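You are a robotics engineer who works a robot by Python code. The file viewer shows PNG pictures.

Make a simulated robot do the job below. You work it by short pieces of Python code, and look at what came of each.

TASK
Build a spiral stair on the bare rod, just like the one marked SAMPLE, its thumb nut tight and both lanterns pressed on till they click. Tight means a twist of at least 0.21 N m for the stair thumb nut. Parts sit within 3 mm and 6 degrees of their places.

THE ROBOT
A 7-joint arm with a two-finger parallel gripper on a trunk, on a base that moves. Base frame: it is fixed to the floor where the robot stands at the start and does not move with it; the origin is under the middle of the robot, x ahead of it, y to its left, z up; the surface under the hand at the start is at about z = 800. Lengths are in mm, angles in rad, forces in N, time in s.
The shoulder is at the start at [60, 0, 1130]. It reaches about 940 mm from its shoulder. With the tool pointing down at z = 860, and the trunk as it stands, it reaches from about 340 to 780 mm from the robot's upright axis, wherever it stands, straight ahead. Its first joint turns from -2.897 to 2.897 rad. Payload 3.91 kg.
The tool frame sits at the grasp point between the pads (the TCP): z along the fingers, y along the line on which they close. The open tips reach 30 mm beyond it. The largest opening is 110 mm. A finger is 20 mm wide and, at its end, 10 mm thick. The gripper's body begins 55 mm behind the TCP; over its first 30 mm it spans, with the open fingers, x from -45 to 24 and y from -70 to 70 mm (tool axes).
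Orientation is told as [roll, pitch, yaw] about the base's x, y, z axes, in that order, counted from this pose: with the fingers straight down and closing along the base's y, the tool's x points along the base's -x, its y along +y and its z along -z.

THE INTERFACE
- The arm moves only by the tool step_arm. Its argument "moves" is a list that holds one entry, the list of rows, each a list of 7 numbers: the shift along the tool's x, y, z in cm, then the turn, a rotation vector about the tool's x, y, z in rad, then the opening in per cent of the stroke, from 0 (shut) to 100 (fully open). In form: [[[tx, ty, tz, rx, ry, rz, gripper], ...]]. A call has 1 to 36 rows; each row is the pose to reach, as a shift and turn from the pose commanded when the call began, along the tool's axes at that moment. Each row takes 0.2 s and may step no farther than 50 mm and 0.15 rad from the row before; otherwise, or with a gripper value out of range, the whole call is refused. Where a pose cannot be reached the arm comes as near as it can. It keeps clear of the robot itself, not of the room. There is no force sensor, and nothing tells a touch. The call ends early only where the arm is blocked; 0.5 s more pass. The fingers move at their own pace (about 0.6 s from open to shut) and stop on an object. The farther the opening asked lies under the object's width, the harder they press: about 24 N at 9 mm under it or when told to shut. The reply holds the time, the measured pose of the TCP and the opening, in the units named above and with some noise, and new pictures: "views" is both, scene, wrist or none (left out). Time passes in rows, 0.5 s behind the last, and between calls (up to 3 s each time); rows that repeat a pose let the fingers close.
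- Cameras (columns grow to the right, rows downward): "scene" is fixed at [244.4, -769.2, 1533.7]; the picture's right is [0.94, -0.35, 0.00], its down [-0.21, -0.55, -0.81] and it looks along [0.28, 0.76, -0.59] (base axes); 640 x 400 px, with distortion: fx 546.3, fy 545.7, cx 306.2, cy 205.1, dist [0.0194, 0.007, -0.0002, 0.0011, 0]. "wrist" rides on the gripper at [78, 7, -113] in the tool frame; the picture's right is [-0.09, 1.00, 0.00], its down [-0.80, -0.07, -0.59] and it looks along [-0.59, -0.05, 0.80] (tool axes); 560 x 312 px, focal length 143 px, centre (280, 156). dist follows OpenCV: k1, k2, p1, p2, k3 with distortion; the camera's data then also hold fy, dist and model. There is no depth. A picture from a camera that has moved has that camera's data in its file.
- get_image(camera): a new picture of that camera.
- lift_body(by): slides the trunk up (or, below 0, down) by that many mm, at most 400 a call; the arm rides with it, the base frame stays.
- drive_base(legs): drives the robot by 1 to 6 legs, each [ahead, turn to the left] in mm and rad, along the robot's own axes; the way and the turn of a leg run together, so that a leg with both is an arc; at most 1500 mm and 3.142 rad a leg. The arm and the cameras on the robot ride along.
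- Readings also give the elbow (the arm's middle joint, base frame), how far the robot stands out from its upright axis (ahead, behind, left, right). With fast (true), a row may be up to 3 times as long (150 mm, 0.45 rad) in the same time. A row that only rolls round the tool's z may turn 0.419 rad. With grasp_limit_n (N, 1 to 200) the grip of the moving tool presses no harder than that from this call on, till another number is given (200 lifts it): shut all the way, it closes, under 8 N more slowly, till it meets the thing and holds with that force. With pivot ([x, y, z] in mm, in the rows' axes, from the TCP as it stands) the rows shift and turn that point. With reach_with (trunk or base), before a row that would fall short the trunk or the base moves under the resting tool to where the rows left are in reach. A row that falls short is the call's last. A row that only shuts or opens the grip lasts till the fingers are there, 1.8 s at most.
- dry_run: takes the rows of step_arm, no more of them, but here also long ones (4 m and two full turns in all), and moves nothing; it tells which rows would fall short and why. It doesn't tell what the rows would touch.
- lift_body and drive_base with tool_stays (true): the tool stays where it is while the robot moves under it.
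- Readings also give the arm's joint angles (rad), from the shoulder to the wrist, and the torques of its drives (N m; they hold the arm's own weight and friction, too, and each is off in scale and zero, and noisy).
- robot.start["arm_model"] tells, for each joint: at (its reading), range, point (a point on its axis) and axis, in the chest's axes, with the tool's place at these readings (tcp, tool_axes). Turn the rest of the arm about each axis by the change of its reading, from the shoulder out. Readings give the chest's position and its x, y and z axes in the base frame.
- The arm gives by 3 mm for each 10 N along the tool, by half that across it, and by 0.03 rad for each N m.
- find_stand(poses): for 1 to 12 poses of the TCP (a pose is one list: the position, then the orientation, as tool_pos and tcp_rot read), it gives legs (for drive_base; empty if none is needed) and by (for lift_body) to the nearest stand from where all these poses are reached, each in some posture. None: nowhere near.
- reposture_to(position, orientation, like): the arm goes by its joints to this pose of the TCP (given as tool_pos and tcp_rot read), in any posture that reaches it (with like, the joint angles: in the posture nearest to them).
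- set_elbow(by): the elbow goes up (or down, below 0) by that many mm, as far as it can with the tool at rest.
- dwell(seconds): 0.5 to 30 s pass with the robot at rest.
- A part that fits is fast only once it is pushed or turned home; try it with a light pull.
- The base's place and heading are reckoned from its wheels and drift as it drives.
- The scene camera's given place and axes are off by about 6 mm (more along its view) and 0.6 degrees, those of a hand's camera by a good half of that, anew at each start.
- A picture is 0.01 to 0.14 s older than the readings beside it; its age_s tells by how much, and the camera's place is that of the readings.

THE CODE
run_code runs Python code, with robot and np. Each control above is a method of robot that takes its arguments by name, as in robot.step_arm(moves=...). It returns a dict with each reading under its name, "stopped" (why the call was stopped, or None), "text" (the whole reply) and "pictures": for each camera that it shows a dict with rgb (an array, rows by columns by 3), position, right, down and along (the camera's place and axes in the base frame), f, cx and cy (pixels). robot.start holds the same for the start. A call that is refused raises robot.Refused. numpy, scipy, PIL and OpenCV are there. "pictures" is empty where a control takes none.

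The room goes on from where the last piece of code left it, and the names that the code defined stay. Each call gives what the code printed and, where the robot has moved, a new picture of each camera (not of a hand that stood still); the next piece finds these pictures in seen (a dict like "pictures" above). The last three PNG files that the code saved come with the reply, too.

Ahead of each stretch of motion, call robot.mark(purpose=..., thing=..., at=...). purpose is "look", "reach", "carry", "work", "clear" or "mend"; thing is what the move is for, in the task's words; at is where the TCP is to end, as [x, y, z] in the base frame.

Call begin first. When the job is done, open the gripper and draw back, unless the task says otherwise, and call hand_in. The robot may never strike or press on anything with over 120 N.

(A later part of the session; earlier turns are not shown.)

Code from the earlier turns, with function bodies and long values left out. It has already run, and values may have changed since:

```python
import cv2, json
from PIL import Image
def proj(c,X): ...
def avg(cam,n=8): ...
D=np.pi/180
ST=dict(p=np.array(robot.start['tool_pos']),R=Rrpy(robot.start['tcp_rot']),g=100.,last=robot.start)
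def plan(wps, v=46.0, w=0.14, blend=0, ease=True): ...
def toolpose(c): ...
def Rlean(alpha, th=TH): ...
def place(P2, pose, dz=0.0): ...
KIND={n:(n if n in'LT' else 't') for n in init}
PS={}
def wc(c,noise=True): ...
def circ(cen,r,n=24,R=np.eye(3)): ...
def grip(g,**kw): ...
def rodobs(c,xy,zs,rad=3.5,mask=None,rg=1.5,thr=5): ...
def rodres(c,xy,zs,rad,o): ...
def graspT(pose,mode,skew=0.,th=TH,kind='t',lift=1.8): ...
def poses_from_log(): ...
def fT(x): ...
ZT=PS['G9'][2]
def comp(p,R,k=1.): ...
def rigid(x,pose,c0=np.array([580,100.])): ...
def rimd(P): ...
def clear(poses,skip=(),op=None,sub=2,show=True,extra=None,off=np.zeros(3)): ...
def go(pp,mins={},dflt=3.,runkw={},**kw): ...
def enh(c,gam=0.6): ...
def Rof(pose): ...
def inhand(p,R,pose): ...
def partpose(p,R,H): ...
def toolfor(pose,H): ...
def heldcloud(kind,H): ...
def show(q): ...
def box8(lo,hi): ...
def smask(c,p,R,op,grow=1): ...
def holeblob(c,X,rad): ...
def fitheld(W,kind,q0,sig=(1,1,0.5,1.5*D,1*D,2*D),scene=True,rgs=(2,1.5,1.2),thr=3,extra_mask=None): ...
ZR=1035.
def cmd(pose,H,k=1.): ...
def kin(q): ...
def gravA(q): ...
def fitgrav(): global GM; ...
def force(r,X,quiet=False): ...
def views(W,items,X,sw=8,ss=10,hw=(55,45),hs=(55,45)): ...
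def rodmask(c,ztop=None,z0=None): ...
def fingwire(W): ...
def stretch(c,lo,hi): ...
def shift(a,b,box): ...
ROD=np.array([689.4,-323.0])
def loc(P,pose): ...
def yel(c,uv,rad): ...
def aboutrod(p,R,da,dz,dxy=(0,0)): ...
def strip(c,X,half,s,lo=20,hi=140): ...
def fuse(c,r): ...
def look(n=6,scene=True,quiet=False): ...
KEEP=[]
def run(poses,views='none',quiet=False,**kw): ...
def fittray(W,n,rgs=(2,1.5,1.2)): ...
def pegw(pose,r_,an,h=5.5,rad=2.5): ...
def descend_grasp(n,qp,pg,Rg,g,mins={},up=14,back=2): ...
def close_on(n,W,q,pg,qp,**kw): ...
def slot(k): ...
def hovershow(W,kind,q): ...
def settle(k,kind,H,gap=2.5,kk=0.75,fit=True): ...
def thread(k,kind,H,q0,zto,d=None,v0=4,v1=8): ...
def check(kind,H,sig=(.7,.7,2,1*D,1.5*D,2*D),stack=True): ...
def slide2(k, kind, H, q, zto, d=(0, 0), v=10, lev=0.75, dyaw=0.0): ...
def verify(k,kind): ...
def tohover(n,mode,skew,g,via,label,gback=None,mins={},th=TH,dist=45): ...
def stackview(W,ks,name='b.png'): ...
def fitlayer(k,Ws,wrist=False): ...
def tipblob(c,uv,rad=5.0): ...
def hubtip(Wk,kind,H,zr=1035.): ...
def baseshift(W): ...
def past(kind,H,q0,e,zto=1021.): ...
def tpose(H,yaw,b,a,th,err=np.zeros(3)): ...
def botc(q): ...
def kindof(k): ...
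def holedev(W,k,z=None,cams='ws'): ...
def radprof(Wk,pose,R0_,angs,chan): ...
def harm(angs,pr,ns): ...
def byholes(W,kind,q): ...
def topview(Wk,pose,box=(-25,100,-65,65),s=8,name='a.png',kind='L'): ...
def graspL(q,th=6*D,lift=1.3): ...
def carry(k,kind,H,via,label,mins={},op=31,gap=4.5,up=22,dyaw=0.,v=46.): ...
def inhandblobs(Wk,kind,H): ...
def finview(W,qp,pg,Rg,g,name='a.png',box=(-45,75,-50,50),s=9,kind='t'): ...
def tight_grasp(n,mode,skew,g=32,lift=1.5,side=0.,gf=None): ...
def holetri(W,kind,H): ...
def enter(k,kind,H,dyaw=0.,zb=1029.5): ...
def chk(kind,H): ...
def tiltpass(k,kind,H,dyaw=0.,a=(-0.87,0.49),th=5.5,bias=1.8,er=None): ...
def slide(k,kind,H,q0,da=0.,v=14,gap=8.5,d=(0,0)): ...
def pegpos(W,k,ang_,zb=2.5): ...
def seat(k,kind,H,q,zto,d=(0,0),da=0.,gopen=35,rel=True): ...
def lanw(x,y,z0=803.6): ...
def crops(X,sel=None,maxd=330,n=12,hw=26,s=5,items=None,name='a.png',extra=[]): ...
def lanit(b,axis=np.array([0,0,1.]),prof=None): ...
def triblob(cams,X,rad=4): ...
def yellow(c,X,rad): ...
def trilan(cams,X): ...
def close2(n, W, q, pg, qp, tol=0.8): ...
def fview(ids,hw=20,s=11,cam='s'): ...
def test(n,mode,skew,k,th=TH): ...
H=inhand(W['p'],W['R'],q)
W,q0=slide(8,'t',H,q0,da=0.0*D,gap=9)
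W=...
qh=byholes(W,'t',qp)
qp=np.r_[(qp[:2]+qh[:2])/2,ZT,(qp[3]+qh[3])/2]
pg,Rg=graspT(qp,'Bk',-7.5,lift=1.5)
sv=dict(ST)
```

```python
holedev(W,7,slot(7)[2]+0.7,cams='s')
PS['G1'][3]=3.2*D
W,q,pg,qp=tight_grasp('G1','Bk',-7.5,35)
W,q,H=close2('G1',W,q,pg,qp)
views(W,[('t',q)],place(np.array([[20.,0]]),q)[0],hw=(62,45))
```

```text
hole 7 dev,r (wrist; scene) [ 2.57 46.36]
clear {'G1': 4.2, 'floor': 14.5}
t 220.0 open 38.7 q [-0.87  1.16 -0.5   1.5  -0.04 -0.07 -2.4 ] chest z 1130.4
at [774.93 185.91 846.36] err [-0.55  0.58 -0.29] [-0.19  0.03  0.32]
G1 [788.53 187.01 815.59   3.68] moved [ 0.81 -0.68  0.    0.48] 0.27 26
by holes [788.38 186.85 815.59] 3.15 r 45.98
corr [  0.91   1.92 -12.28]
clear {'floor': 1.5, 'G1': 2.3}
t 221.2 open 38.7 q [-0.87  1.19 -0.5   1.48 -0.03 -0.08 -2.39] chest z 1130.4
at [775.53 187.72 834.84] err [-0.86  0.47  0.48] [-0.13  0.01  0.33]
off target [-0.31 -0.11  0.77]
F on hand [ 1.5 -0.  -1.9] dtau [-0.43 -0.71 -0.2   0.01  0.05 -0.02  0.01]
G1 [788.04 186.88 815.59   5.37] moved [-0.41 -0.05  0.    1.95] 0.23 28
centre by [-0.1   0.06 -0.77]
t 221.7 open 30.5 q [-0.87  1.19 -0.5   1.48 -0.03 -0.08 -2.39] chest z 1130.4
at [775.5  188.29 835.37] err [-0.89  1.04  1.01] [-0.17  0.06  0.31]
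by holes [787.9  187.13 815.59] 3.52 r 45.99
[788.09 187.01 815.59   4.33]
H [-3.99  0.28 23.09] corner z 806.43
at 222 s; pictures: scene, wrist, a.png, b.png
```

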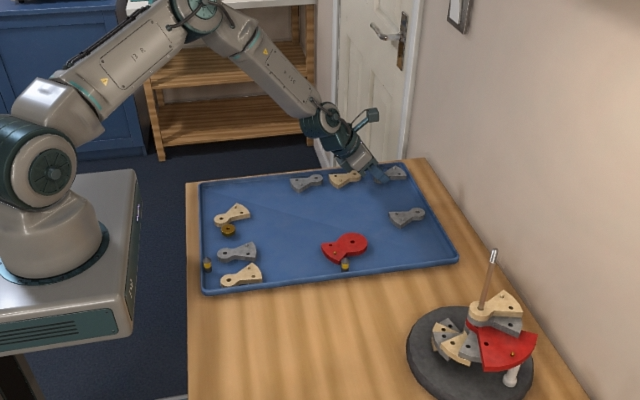

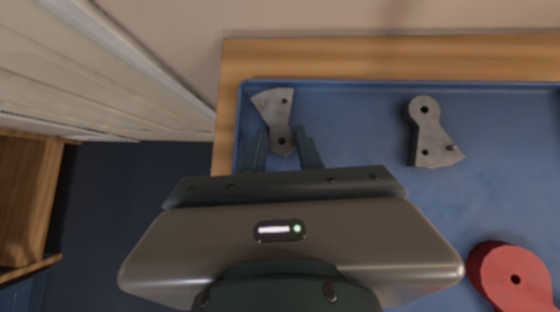

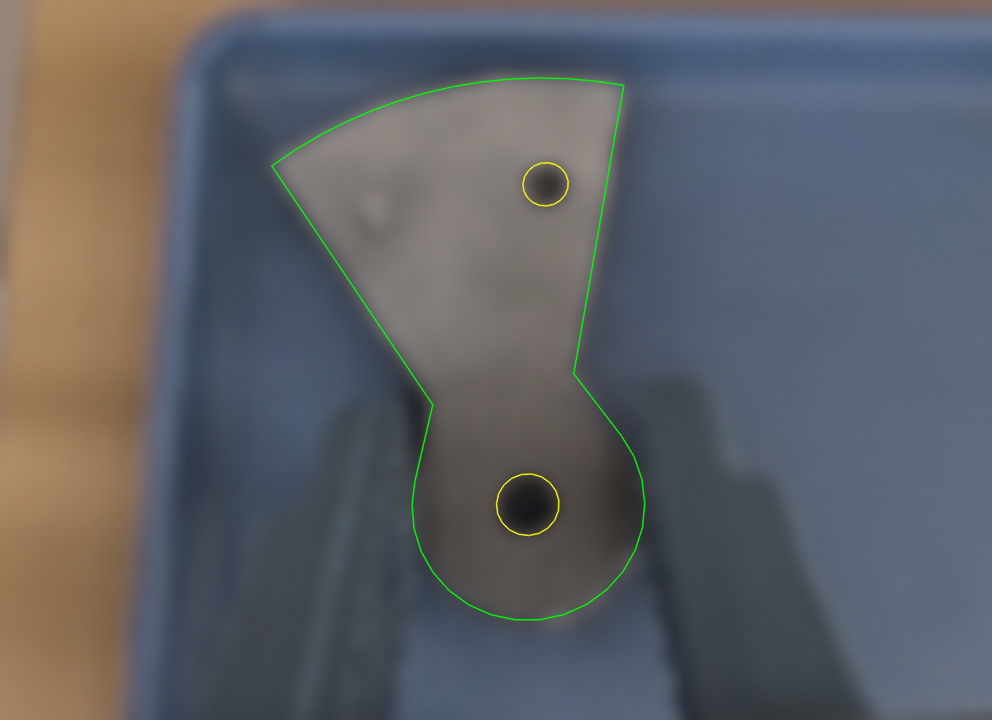

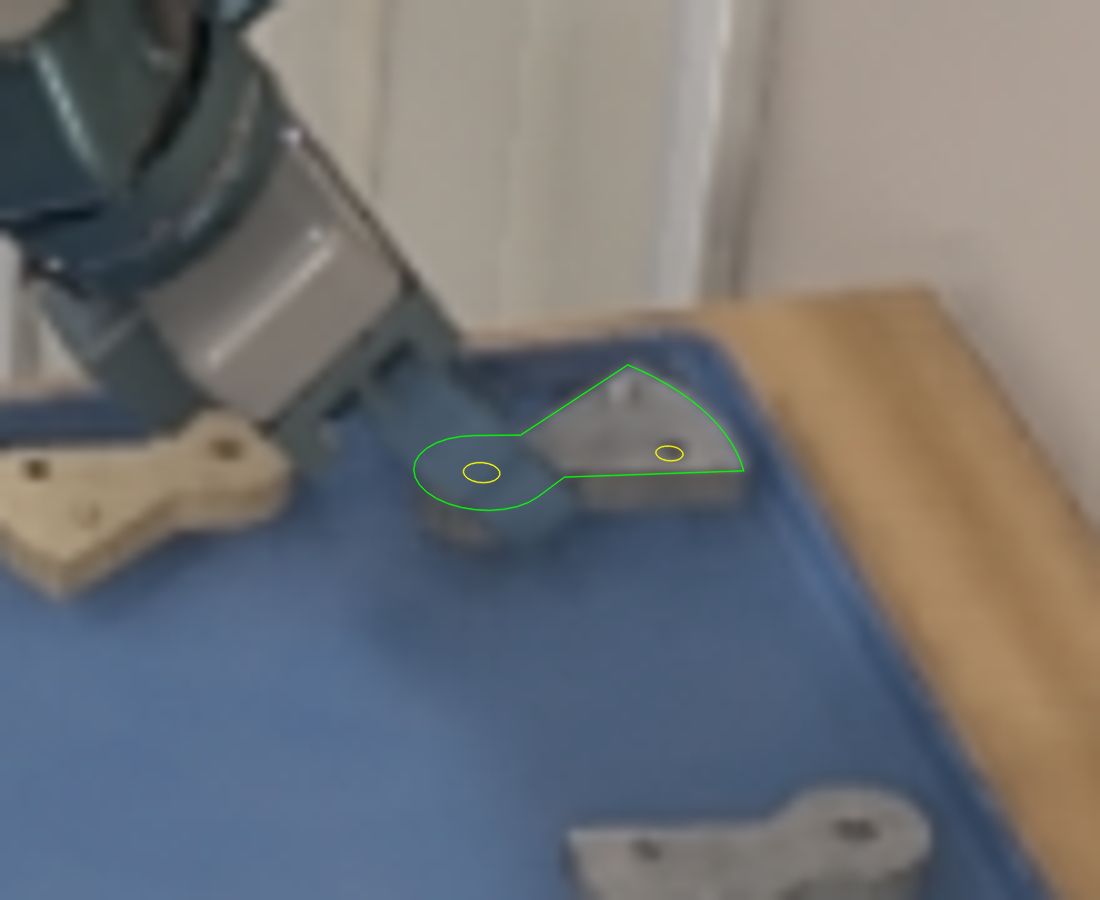

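```python
q[3]=3.6*D; H=inhand(W['p'],W['R'],q); PS.pop('G1')
def liftcheck(k,kind,H,label,up=20):
    robot.mark(purpose='carry',thing=label,at=list(map(float,toolfor(slot(k),H)[0]))); op=ST['last']['opening']
    r=run(plan([(ST['p']+[0,0,up],ST['R'],0,14)])); W=look(); assert abs(W['op']-op)<1,'lost'; d=holetri(W,kind,H); print(inhandblobs(W,kind,H)); return W,d
W,d=liftcheck(9,'t',H,'ninth layer tread (grey)')
assert abs(d[2])<2.5
EH=np.array([-0.3,0.9,0.7]); RO=np.array([0.0,0.6])
W,q0=carry(9,'t',H,[([745,110,950],Rlean(178),0),([670,-215,1078],Rlean(194),0)],'ninth layer tread (grey)',op=30.6,dyaw=0.8*D,up=0)
print('off',(botc(q0)-np.r_[ROD,ZR]).round(2)); holetri(W,'t',H); hovershow(W,'t',q0)
```

```text
t 222.9 open 30.5 q [-0.87  1.14 -0.5   1.5  -0.05 -0.06 -2.39] chest z 1130.4
at [775.92 187.1  855.72] err [-0.47 -0.15  1.35] [-0.17  0.02  0.27]
hole off by H: radial -0.66, turn -0.08 deg, droop -1.52 deg [ 0.  -0.1 -0.3  0.1]
[-0.21 -2.17 -0.01  0.06]
held-rod 20.8 rows 17
clear {'rod': 13.0, 'rim': 15.3}
t 227.1 open 30.5 q [ 0.37  0.68 -0.21  1.55 -2.01 -0.83 -1.78] chest z 1129.5
at [ 676.7  -326.36 1072.08] err [-1.01  0.68  1.49] [ 0.05 -0.1  -0.15]
by H [ 688.73 -322.63 1052.32   26.35    0.     -0.12]
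off [-0.64  0.38  5.32]
hole off by H: radial -3.27, turn 0.39 deg, droop -7.37 deg [-1.2  1.1  3.3 -0.4]
at 227 s; pictures: scene, wrist, c.png, a.png, b.png
```

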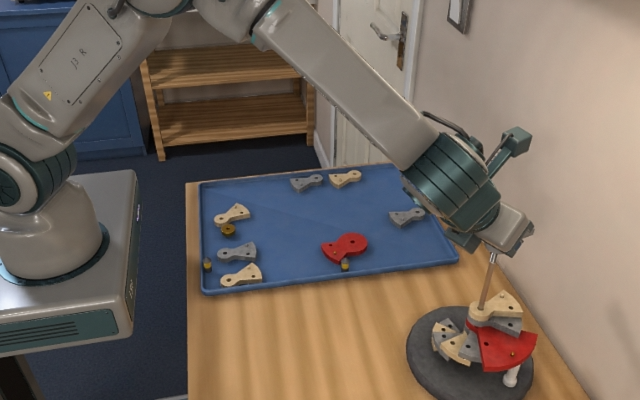

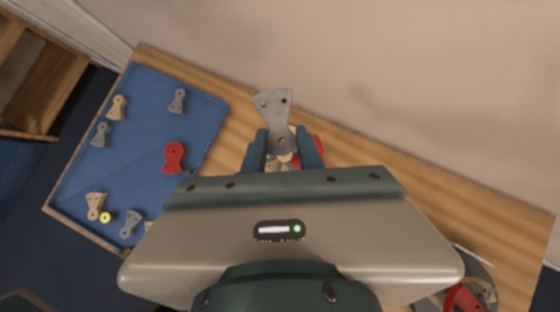

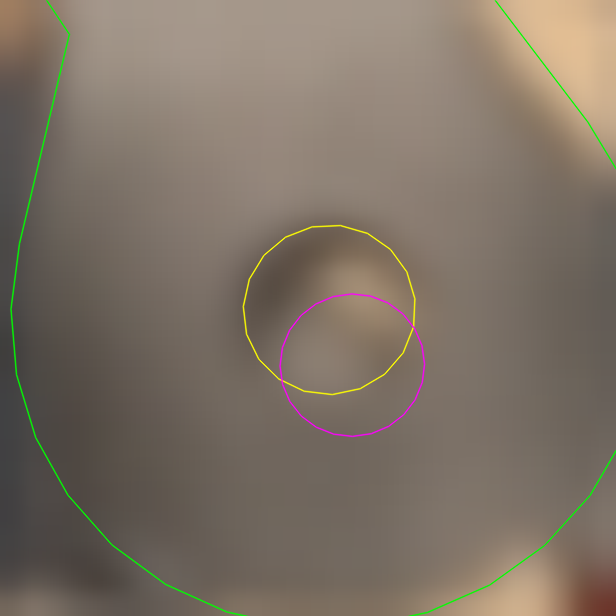

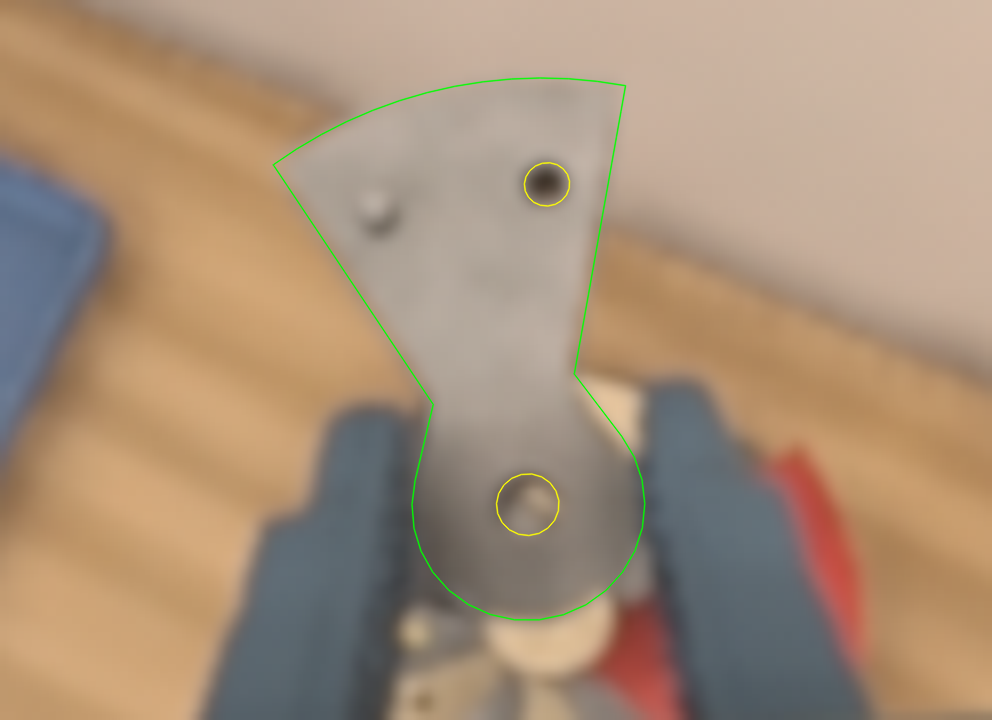

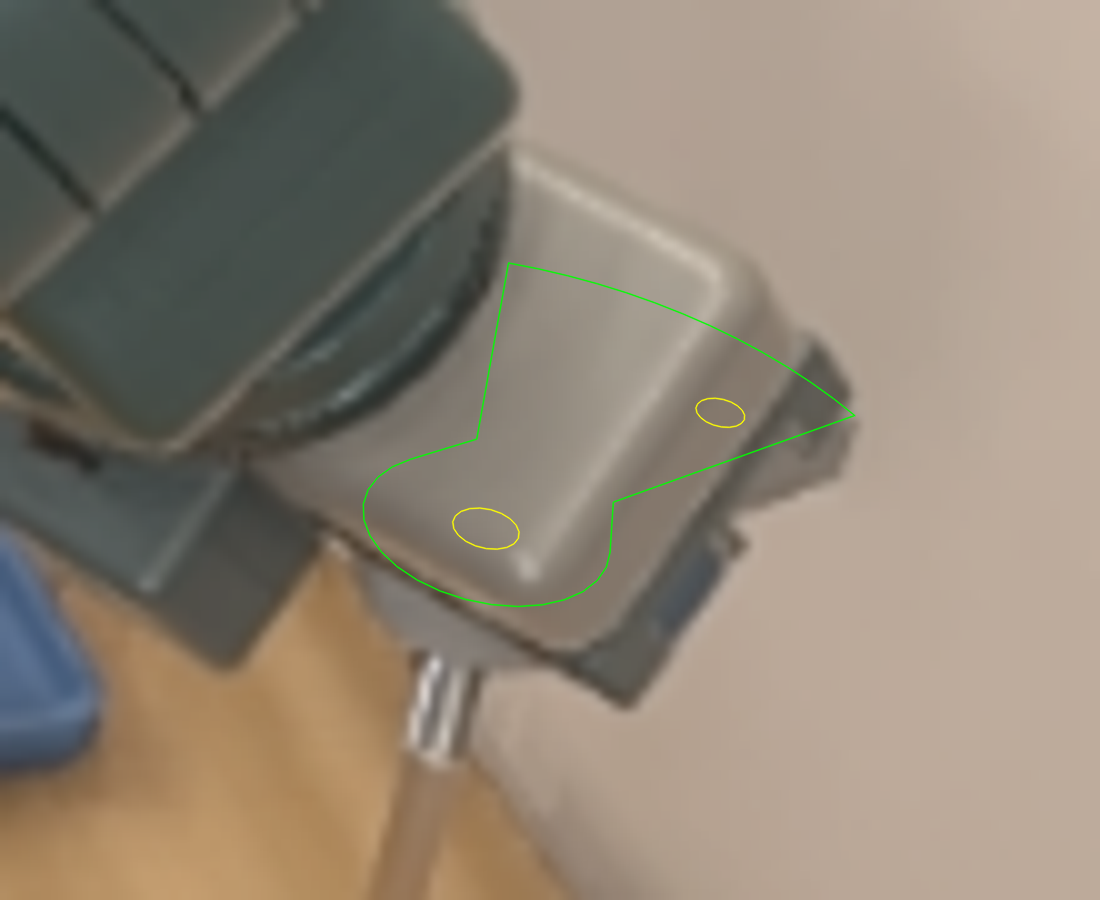

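```python
def holeview(Ws,H,name='c.png',s=26,hw=8):
    tiles=[]
    for Wk in Ws:
        cw=wc(Wk); qq=partpose(Wk['p'],Wk['R'],H); u=proj(cw,qq[:3])[0]; x0,y0=int(u[0])-hw,int(u[1])-hw
        im=cw['rgb'][y0:y0+2*hw,x0:x0+2*hw].astype(float); lo,hi=np.percentile(im,1),np.percentile(im,99.7); a=np.clip((im-lo)/(hi-lo),0,1)
        ch=(im[...,0]-im[...,2])/(im[...,0]+im[...,2]); ch=(ch-ch.min())/(ch.max()-ch.min()); row=[]
        for a_ in(a,np.repeat(ch[...,None],3,2)):
            t=cv2.resize((a_*255).astype(np.uint8),None,fx=s,fy=s,interpolation=cv2.INTER_CUBIC); b=botc(qq)
            for X,col in((circ(qq[:3],4.35),(255,255,0)),(circ(b,4.35),(0,255,255)),(circ(np.r_[b[:2],1035.5],3),(255,0,255))):
                cv2.polylines(t,[np.round(((proj(cw,X)-[x0,y0])*s-.5)*16).astype(np.int32)],True,col,1,cv2.LINE_AA,4)
            row.append(t)
        tiles.append(np.vstack(row)); 
    ax=proj(cw,np.array([[0,0,0],[1,0,0],[0,1,0]])+np.r_[b[:2],1035.5]); print('px per mm: +x',((ax[1]-ax[0])*s).round(1),'+y',((ax[2]-ax[0])*s).round(1))
    Image.fromarray(np.hstack(tiles)).save(name)
W=look(16); holeview([W],H)
```

```text
at [ 676.7  -326.36 1072.08] err [-1.01  0.68  1.49] [ 0.05 -0.1  -0.15]
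px per mm: +x [  5.4 -20.5] +y [-20.7  -5.2]
at 227 s; pictures: c.png
```

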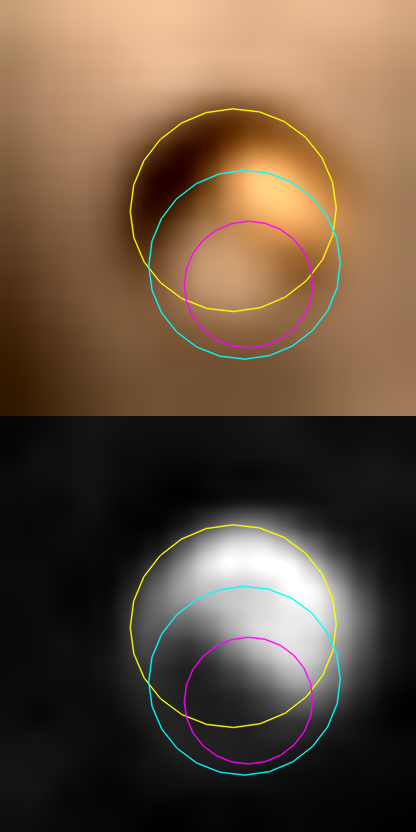

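```python
r=ST['last']; c=KEEP[-1]; print(toolpose(avg('wrist',2))[0].round(2),np.array(r['tool_pos'])+[1.4,.34,-.09],(kin(r['joint angles'])[0]+[.44,.39,.34]).round(2))
RO=np.array([-1.2,1.35]); W0=W
W,q0,d,F=enter(9,'t',H,0.8*D,zb=1031.8); print(inhandblobs(W,'t',H)); holeview([W0,W],H)
```

```text
[ 676.85 -325.02 1071.65] [ 676.7  -327.46 1071.81] [ 676.56 -326.6  1072.78]
clear {'rod': 9.2}
t 228.4 open 30.5 q [ 0.38  0.69 -0.2   1.56 -2.   -0.83 -1.8 ] chest z 1129.4
at [ 677.15 -325.47 1062.85] err [0.25 0.58 0.49] [ 0.2  -0.15  0.24]
by H [ 689.13 -321.6  1043.09   26.84    0.11   -0.14] bottom [-0.25  1.43 19.09]
F on hand [ 1.7 -0.5  0.6] dtau [-0.16  0.36 -0.63  0.78 -0.33 -0.08  0.06]
hole off by H: radial -2.44, turn 0.46 deg, droop -5.65 deg [-1.1  1.   3.1 -0.4]
[-1.43 -1.79 -0.25 -0.2 ]
px per mm: +x [  5.9 -21.5] +y [-21.8  -5.6]
at 228 s; pictures: scene, wrist, c.png
```

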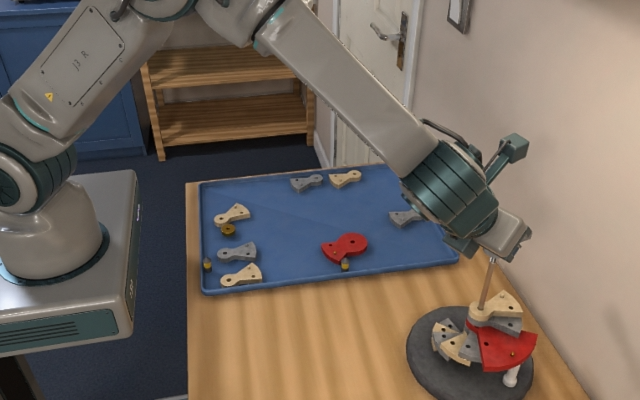

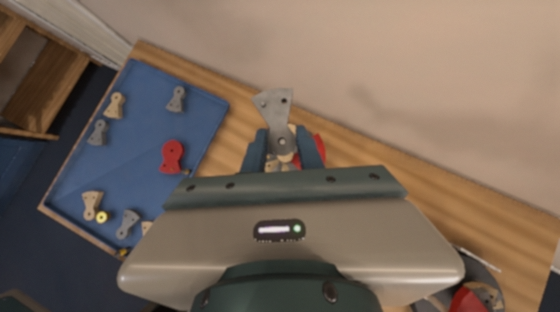

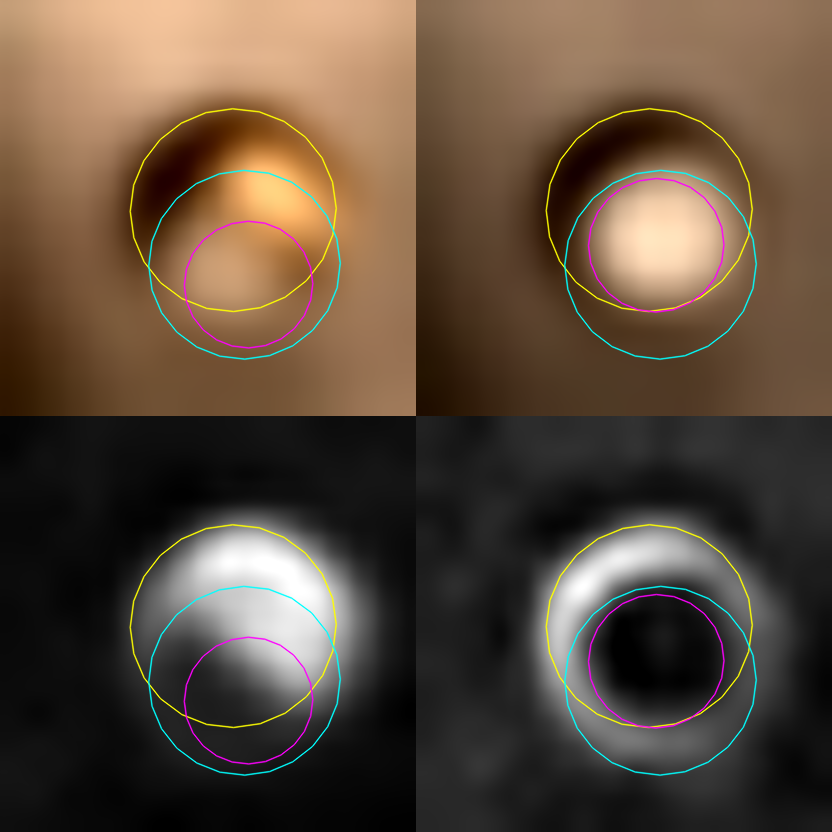

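```python
RO=np.array([0.05,1.28])
W,q0,d,F=tiltpass(9,'t',H,0.8*D,a=(0.95,-0.3),bias=1.7,er=np.array([0.25,0.7,0.6])); print(inhandblobs(W,'t',H)); views(W,[('t',q0)],place(np.array([[20.,0]]),q0)[0],hw=(62,45))
```

```text
clear {'rod': 9.8}
t 231.0 open 30.5 q [ 0.38  0.72 -0.19  1.57 -1.96 -0.79 -1.85] chest z 1129.5
at [ 677.06 -325.17 1039.42] err [-0.16  1.    0.83] [-0.17  0.04 -0.06]
by H [ 689.03 -321.5  1019.61   26.44   -0.13    0.11] bottom [-0.37  1.47 -4.39]
F on hand [ 2.3 -0.7 -0.5] dtau [ 0.39 -0.02 -0.07  0.43 -0.29 -0.21  0.12]
hole off by H: radial -1.17, turn 0.54 deg, droop -2.54 deg [-0.9  0.9  2.5 -0.4]
[-3.3   0.92 -0.23 -0.15]
at 231 s; pictures: scene, wrist, a.png, b.png
```

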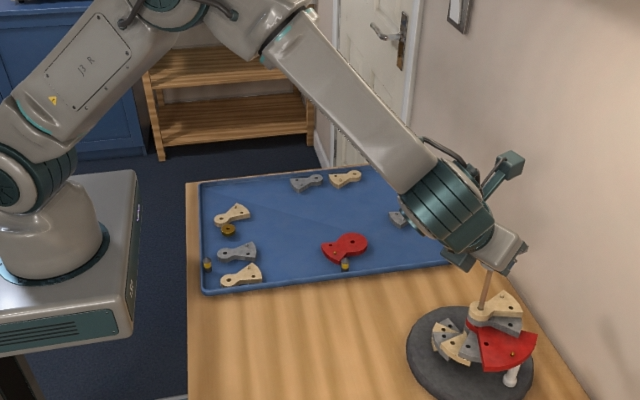

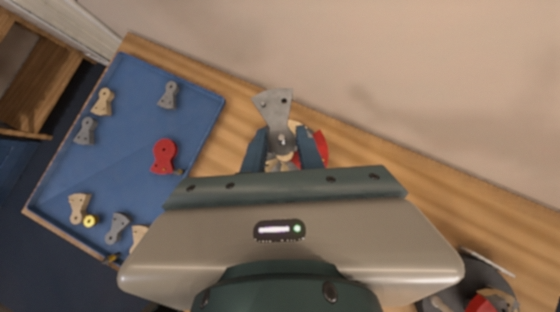

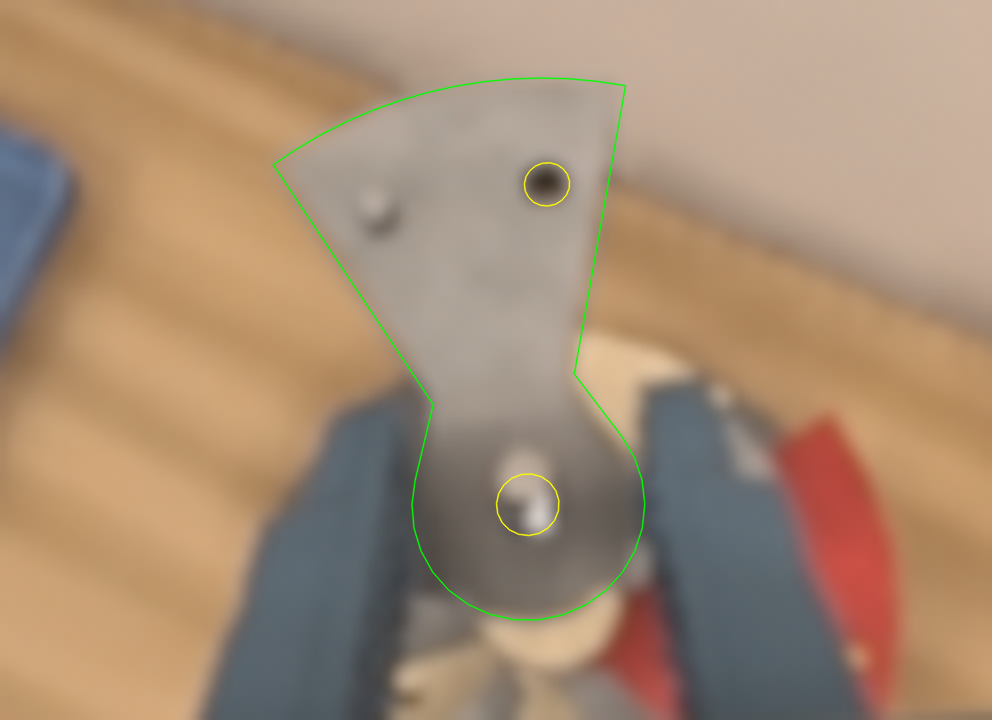

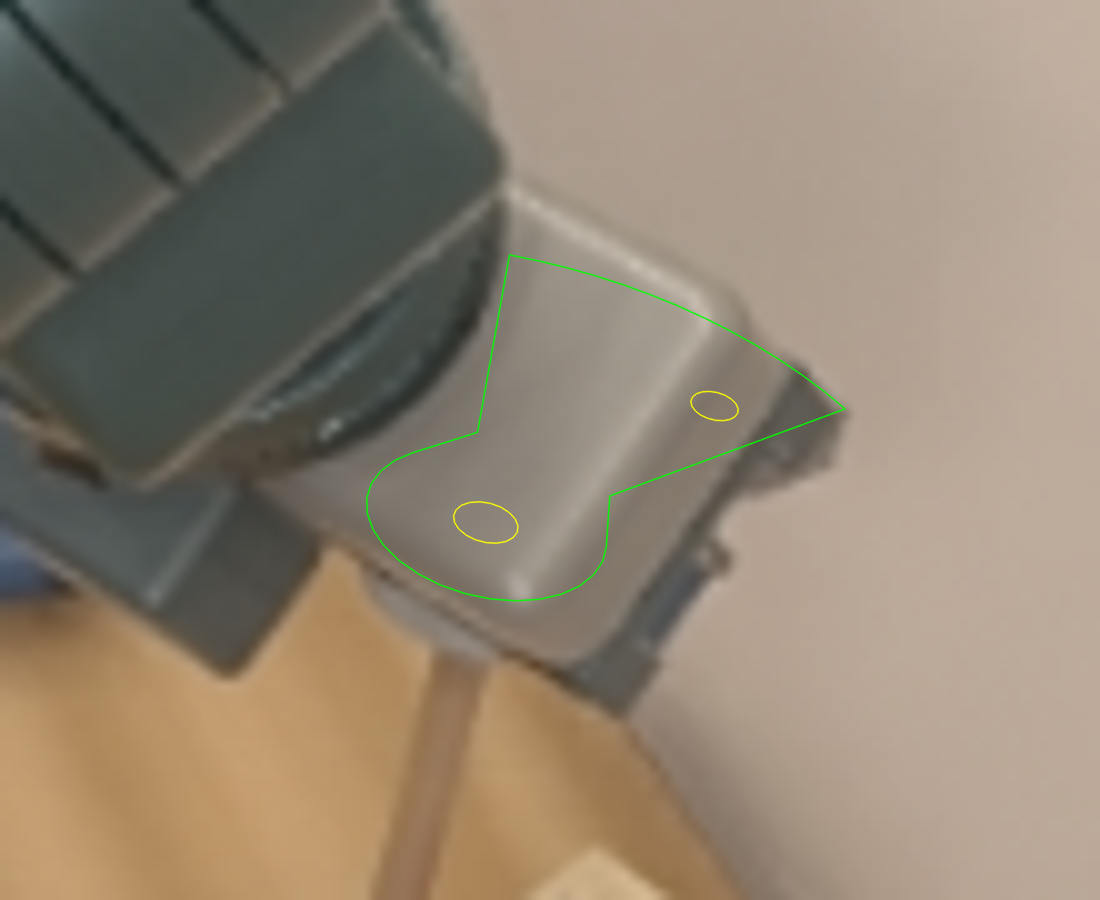

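```python
W,q0=slide(9,'t',H,q0,da=0.0*D,gap=8.8); holedev(W,8,slot(8)[2]+1,'w'); holedev(W,7,slot(7)[2]+1,'w');
```

```text
clear {'rod': 9.3, 't8': 11.7}
t 232.9 open 30.5 q [ 0.43  0.86 -0.12  1.58 -1.83 -0.71 -2.04] chest z 1129.4
at [ 677.69 -325.58  955.23] err [0.47 0.59 0.15] [-0.12  0.13 -0.01]
by H [ 689.63 -321.88  935.41   26.49   -0.05    0.16] bottom [  0.2    1.1  -88.59]
F on hand [ 0.5 -0.1 -1.1] dtau [-0.41 -1.08 -0.42 -0.23 -0.06  0.01  0.06]
hole off by H: radial 0.48, turn 0.43 deg, droop 1.24 deg [-0.1  0.1  0.2 -0. ]
hole 9 dev,r (wrist; scene) [ 2.28 46.47  1.62 45.72]
hole 8 dev,r (wrist; scene) [ 3.03 46.52]
hole 7 dev,r (wrist; scene) [ 2.78 45.9 ]
at 233 s; pictures: scene, wrist, a.png, b.png
```

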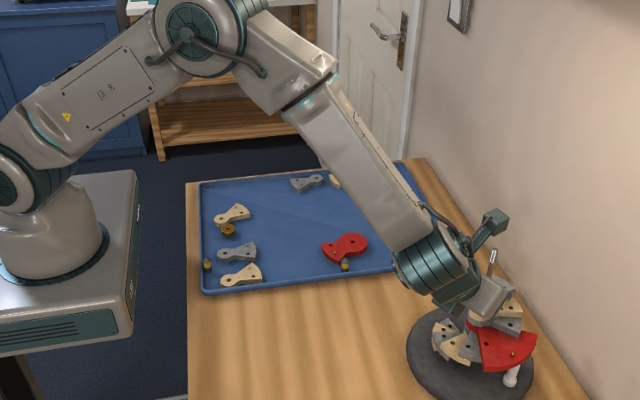

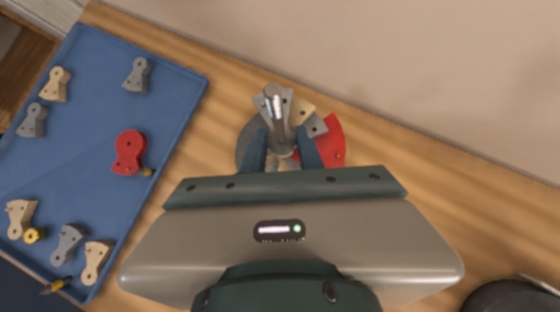

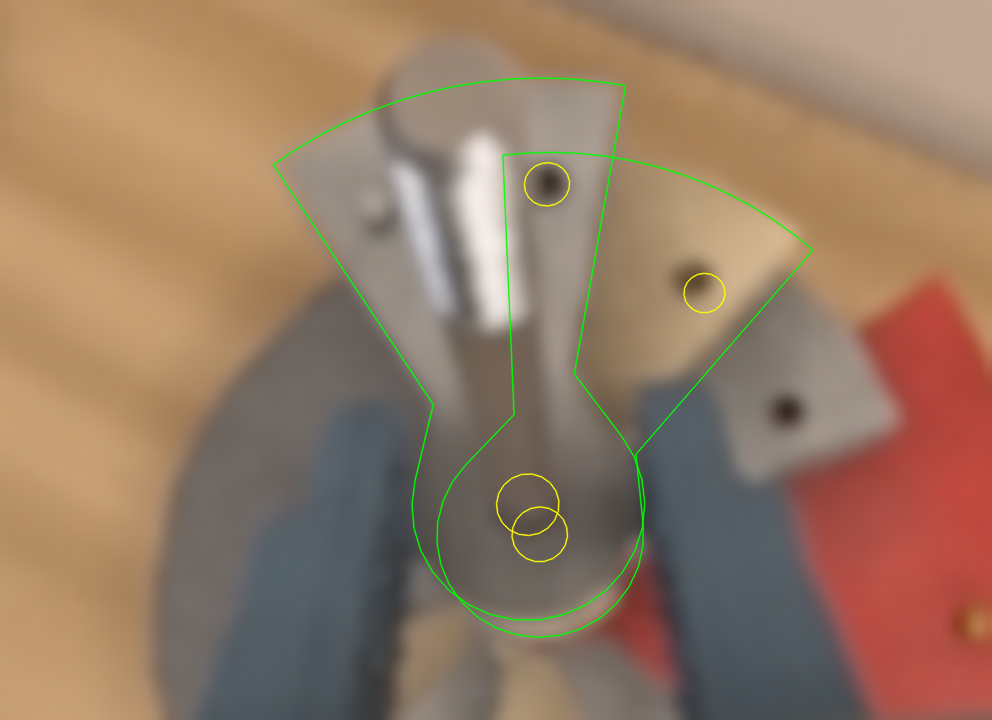

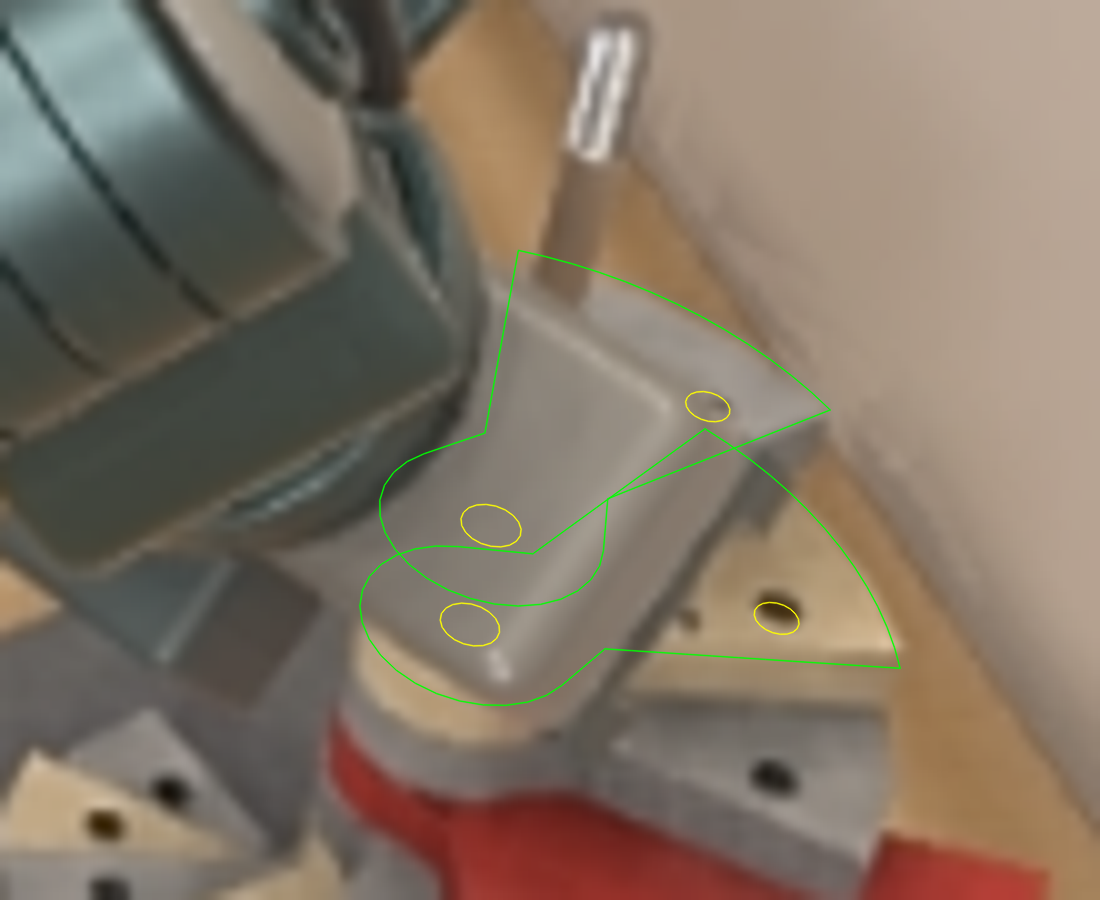

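```python
def seat(k,kind,H,q,zto,d=(0,0),da=0.,gopen=35,scene=True):
    a=aboutrod(ST['p'],ST['R'],da,zto-q[2],d); m=aboutrod(ST['p'],ST['R'],da,0.25*(zto-q[2]),d); b0=inhandblobs(KEEP[-1],kind,H)
    r=run(plan([(*m,0,2.5),(*a,0,3)],blend=0.5)); W,q0,dd,F=chk(kind,H); b1=inhandblobs(W,kind,H)
    hz=q0[2]+(dd[2] if scene else 0)-slot(k)[2]; print('hole dz',round(hz,2),'blob moved',(b1-b0)[2:])
    if hz>3.2 or np.hypot(*(b1-b0)[2:])>1.1: print('NOT SEATED, still held'); views(W,[(kind,slot(k))],place(np.array([[20.,0]]),slot(k))[0],hw=(62,45),hs=(45,35),ss=13); return W,q0
    r=grip(gopen); W=look(8); s=slot(k); holetri(W,kind,inhand(W['p'],W['R'],s)); holedev(W,k,s[2]+0.7)
    views(W,[(kind,s)],place(np.array([[20.,0]]),s)[0],hw=(62,45),hs=(45,35),ss=13); return W,None
W,q=seat(9,'t',H,q0,slot(9)[2]+0.2,da=0.25*D,scene=False)
```

```text
t 233.9 open 30.5 q [ 0.44  0.87 -0.11  1.58 -1.81 -0.7  -2.07] chest z 1129.5
at [ 677.43 -324.59  949.98] err [0.2  1.63 2.81] [-0.09 -0.27 -0.23]
by H [ 689.51 -320.88  930.24   26.52   -0.2    -0.2 ] bottom [  0.16   2.11 -93.76]
F on hand [ 0.9 -0.2  4.5] dtau [ 0.47  3.1  -0.08  2.13 -0.43  0.32  0.  ]
hole off by H: radial 2.33, turn 0.81 deg, droop 4.88 deg [ 0.6 -0.7 -2.1  0.5]
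hole dz 2.94 blob moved [-0.32 -0.07]
t 234.6 open 38.7 q [ 0.44  0.87 -0.11  1.58 -1.83 -0.71 -2.06] chest z 1129.4
at [ 676.33 -325.39  948.22] err [-0.9   0.82  1.05] [0.04 0.13 0.19]
hole off by H: radial 2.44, turn 4.68 deg, droop 3.34 deg [ 0.6 -0.7 -1.9  0.4]
hole 9 dev,r (wrist; scene) [ 4.39 46.9   1.63 46.91]
at 235 s; pictures: scene, wrist, a.png, b.png
```

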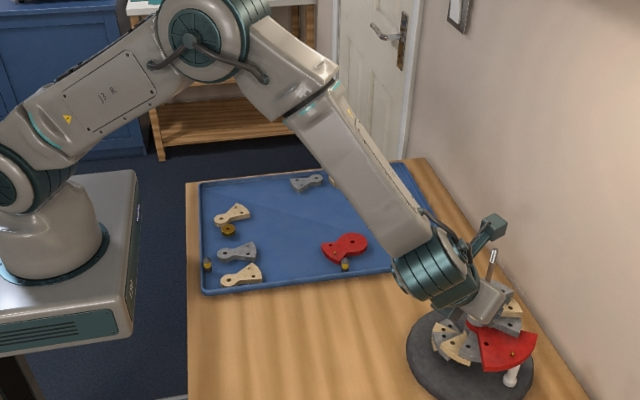

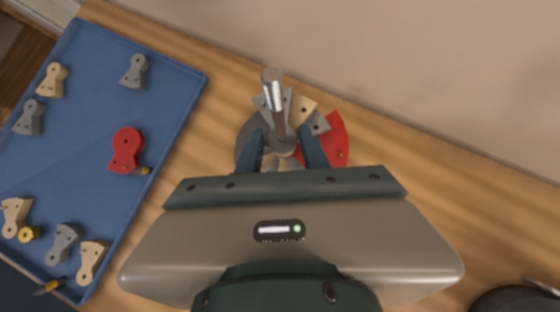

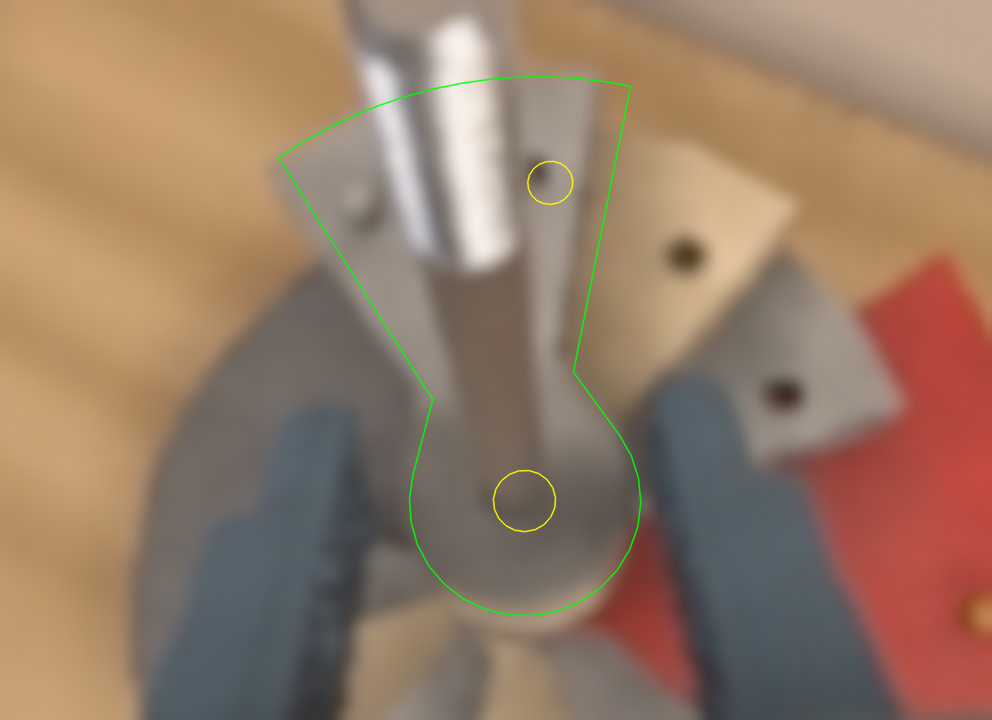

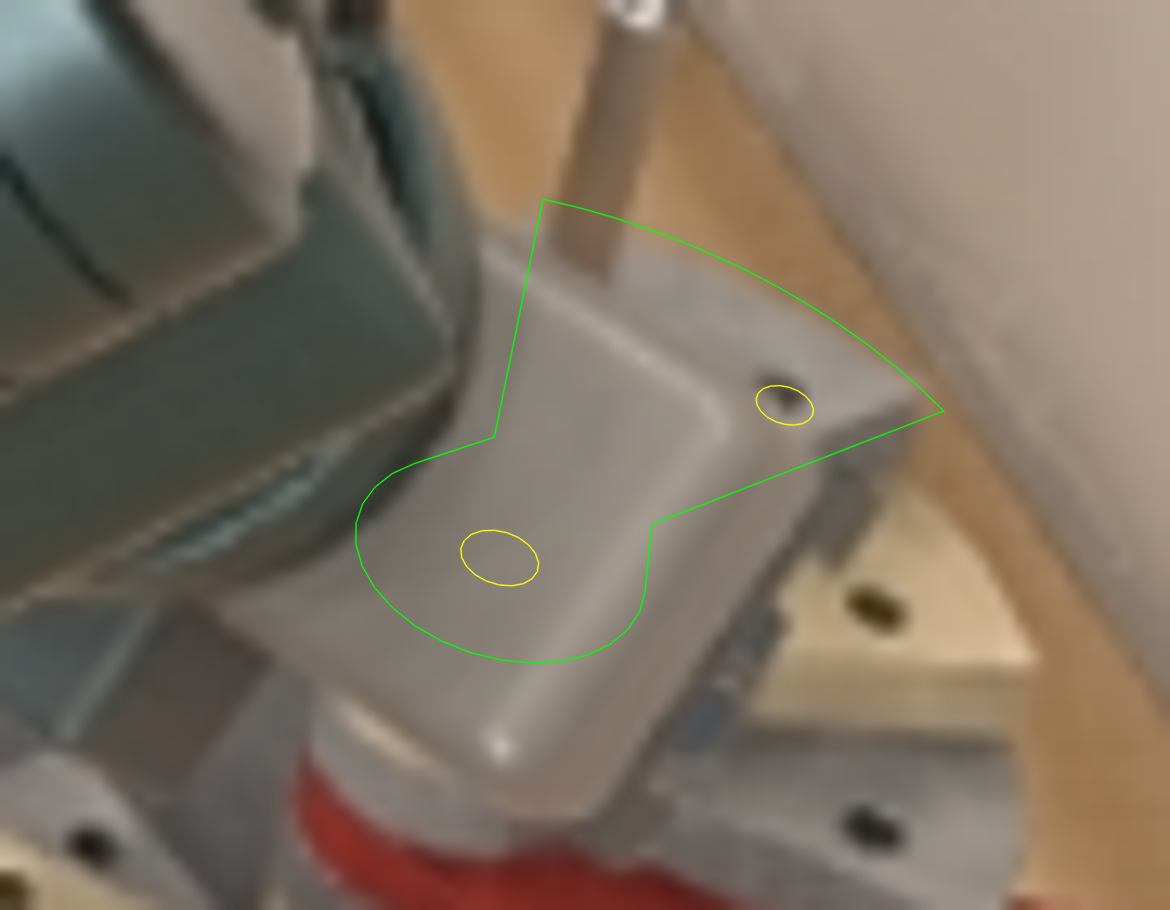

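```python
PS['t9']=slot(9); KIND['t9']='t'
sv=dict(ST)
for sk in (7.5,):
    pg,Rg=graspT(PS['B5'],'F',sk); ST.update(p=pg+[0,0,20],R=Rg,g=32); clear([(pg,Rg,32)])
ST.update(sv)
robot.mark(purpose='clear',thing='ninth layer tread',at=list(map(float,ST['p']-45*ST['R'][:,2])))
W,qp=tohover('B5','F',7.5,34,[([615,-270,1000],Rlean(196),35),([675,170,915],Rlean(192),34)],'tenth layer tread (wood)')
stackview(W,[7,8,9]); q9,dev=fitlayer(9,[W]); [holedev(W,k,slot(k)[2]+1,cams='s') for k in(7,8,9)]
qh=byholes(W,'t',qp); qp=np.r_[(qp[:2]+qh[:2])/2,ZT,0.3*qp[3]+0.7*qh[3]]; PS['B5']=qp
pg,Rg=graspT(qp,'F',7.5,lift=1.5); finview(W,qp,pg,Rg,32)
sv=dict(ST); ST.update(p=pg+[0,0,20],R=Rg,g=32); clear([(pg,Rg,32)]); ST.update(sv)
```

```text
clear {'B5': 1.7, 'rim': 1.8, 'floor': 1.8}
clear {'t9': 1.4, 't8': 6.6, 'rod': 8.6, 't7': 18.4}
t 238.5 open 38.7 q [-0.88  0.97 -0.4   1.83 -0.2  -0.33 -2.53] chest z 1129.5
at [693.92 210.74 867.77] err [ 0.96  1.43 -0.05] [ 0.01 -0.01  0.11]
B5 [735.78 217.61 815.59 184.7 ] moved [ 0.97 -0.42  0.    0.42] 0.14 41
scene: layer 9 dz -0.34 dyaw 4.06 0.35 54
layer 9 hub off [0.27 0.6 ] dyaw 3.0 peg r 46.61 peg dev 3.3 0.32 50
hole 7 dev,r (wrist; scene) [ 1.94 46.03]
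hole 8 dev,r (wrist; scene) [ 1.15 45.78]
hole 9 dev,r (wrist; scene) [ 1.73 45.7 ]
by holes [735.55 217.29 815.59] 184.39 r 45.84
clear {'floor': 1.5, 'B5': 1.7, 'rim': 1.8}
at 239 s; pictures: scene, wrist, b.png, a.png
```

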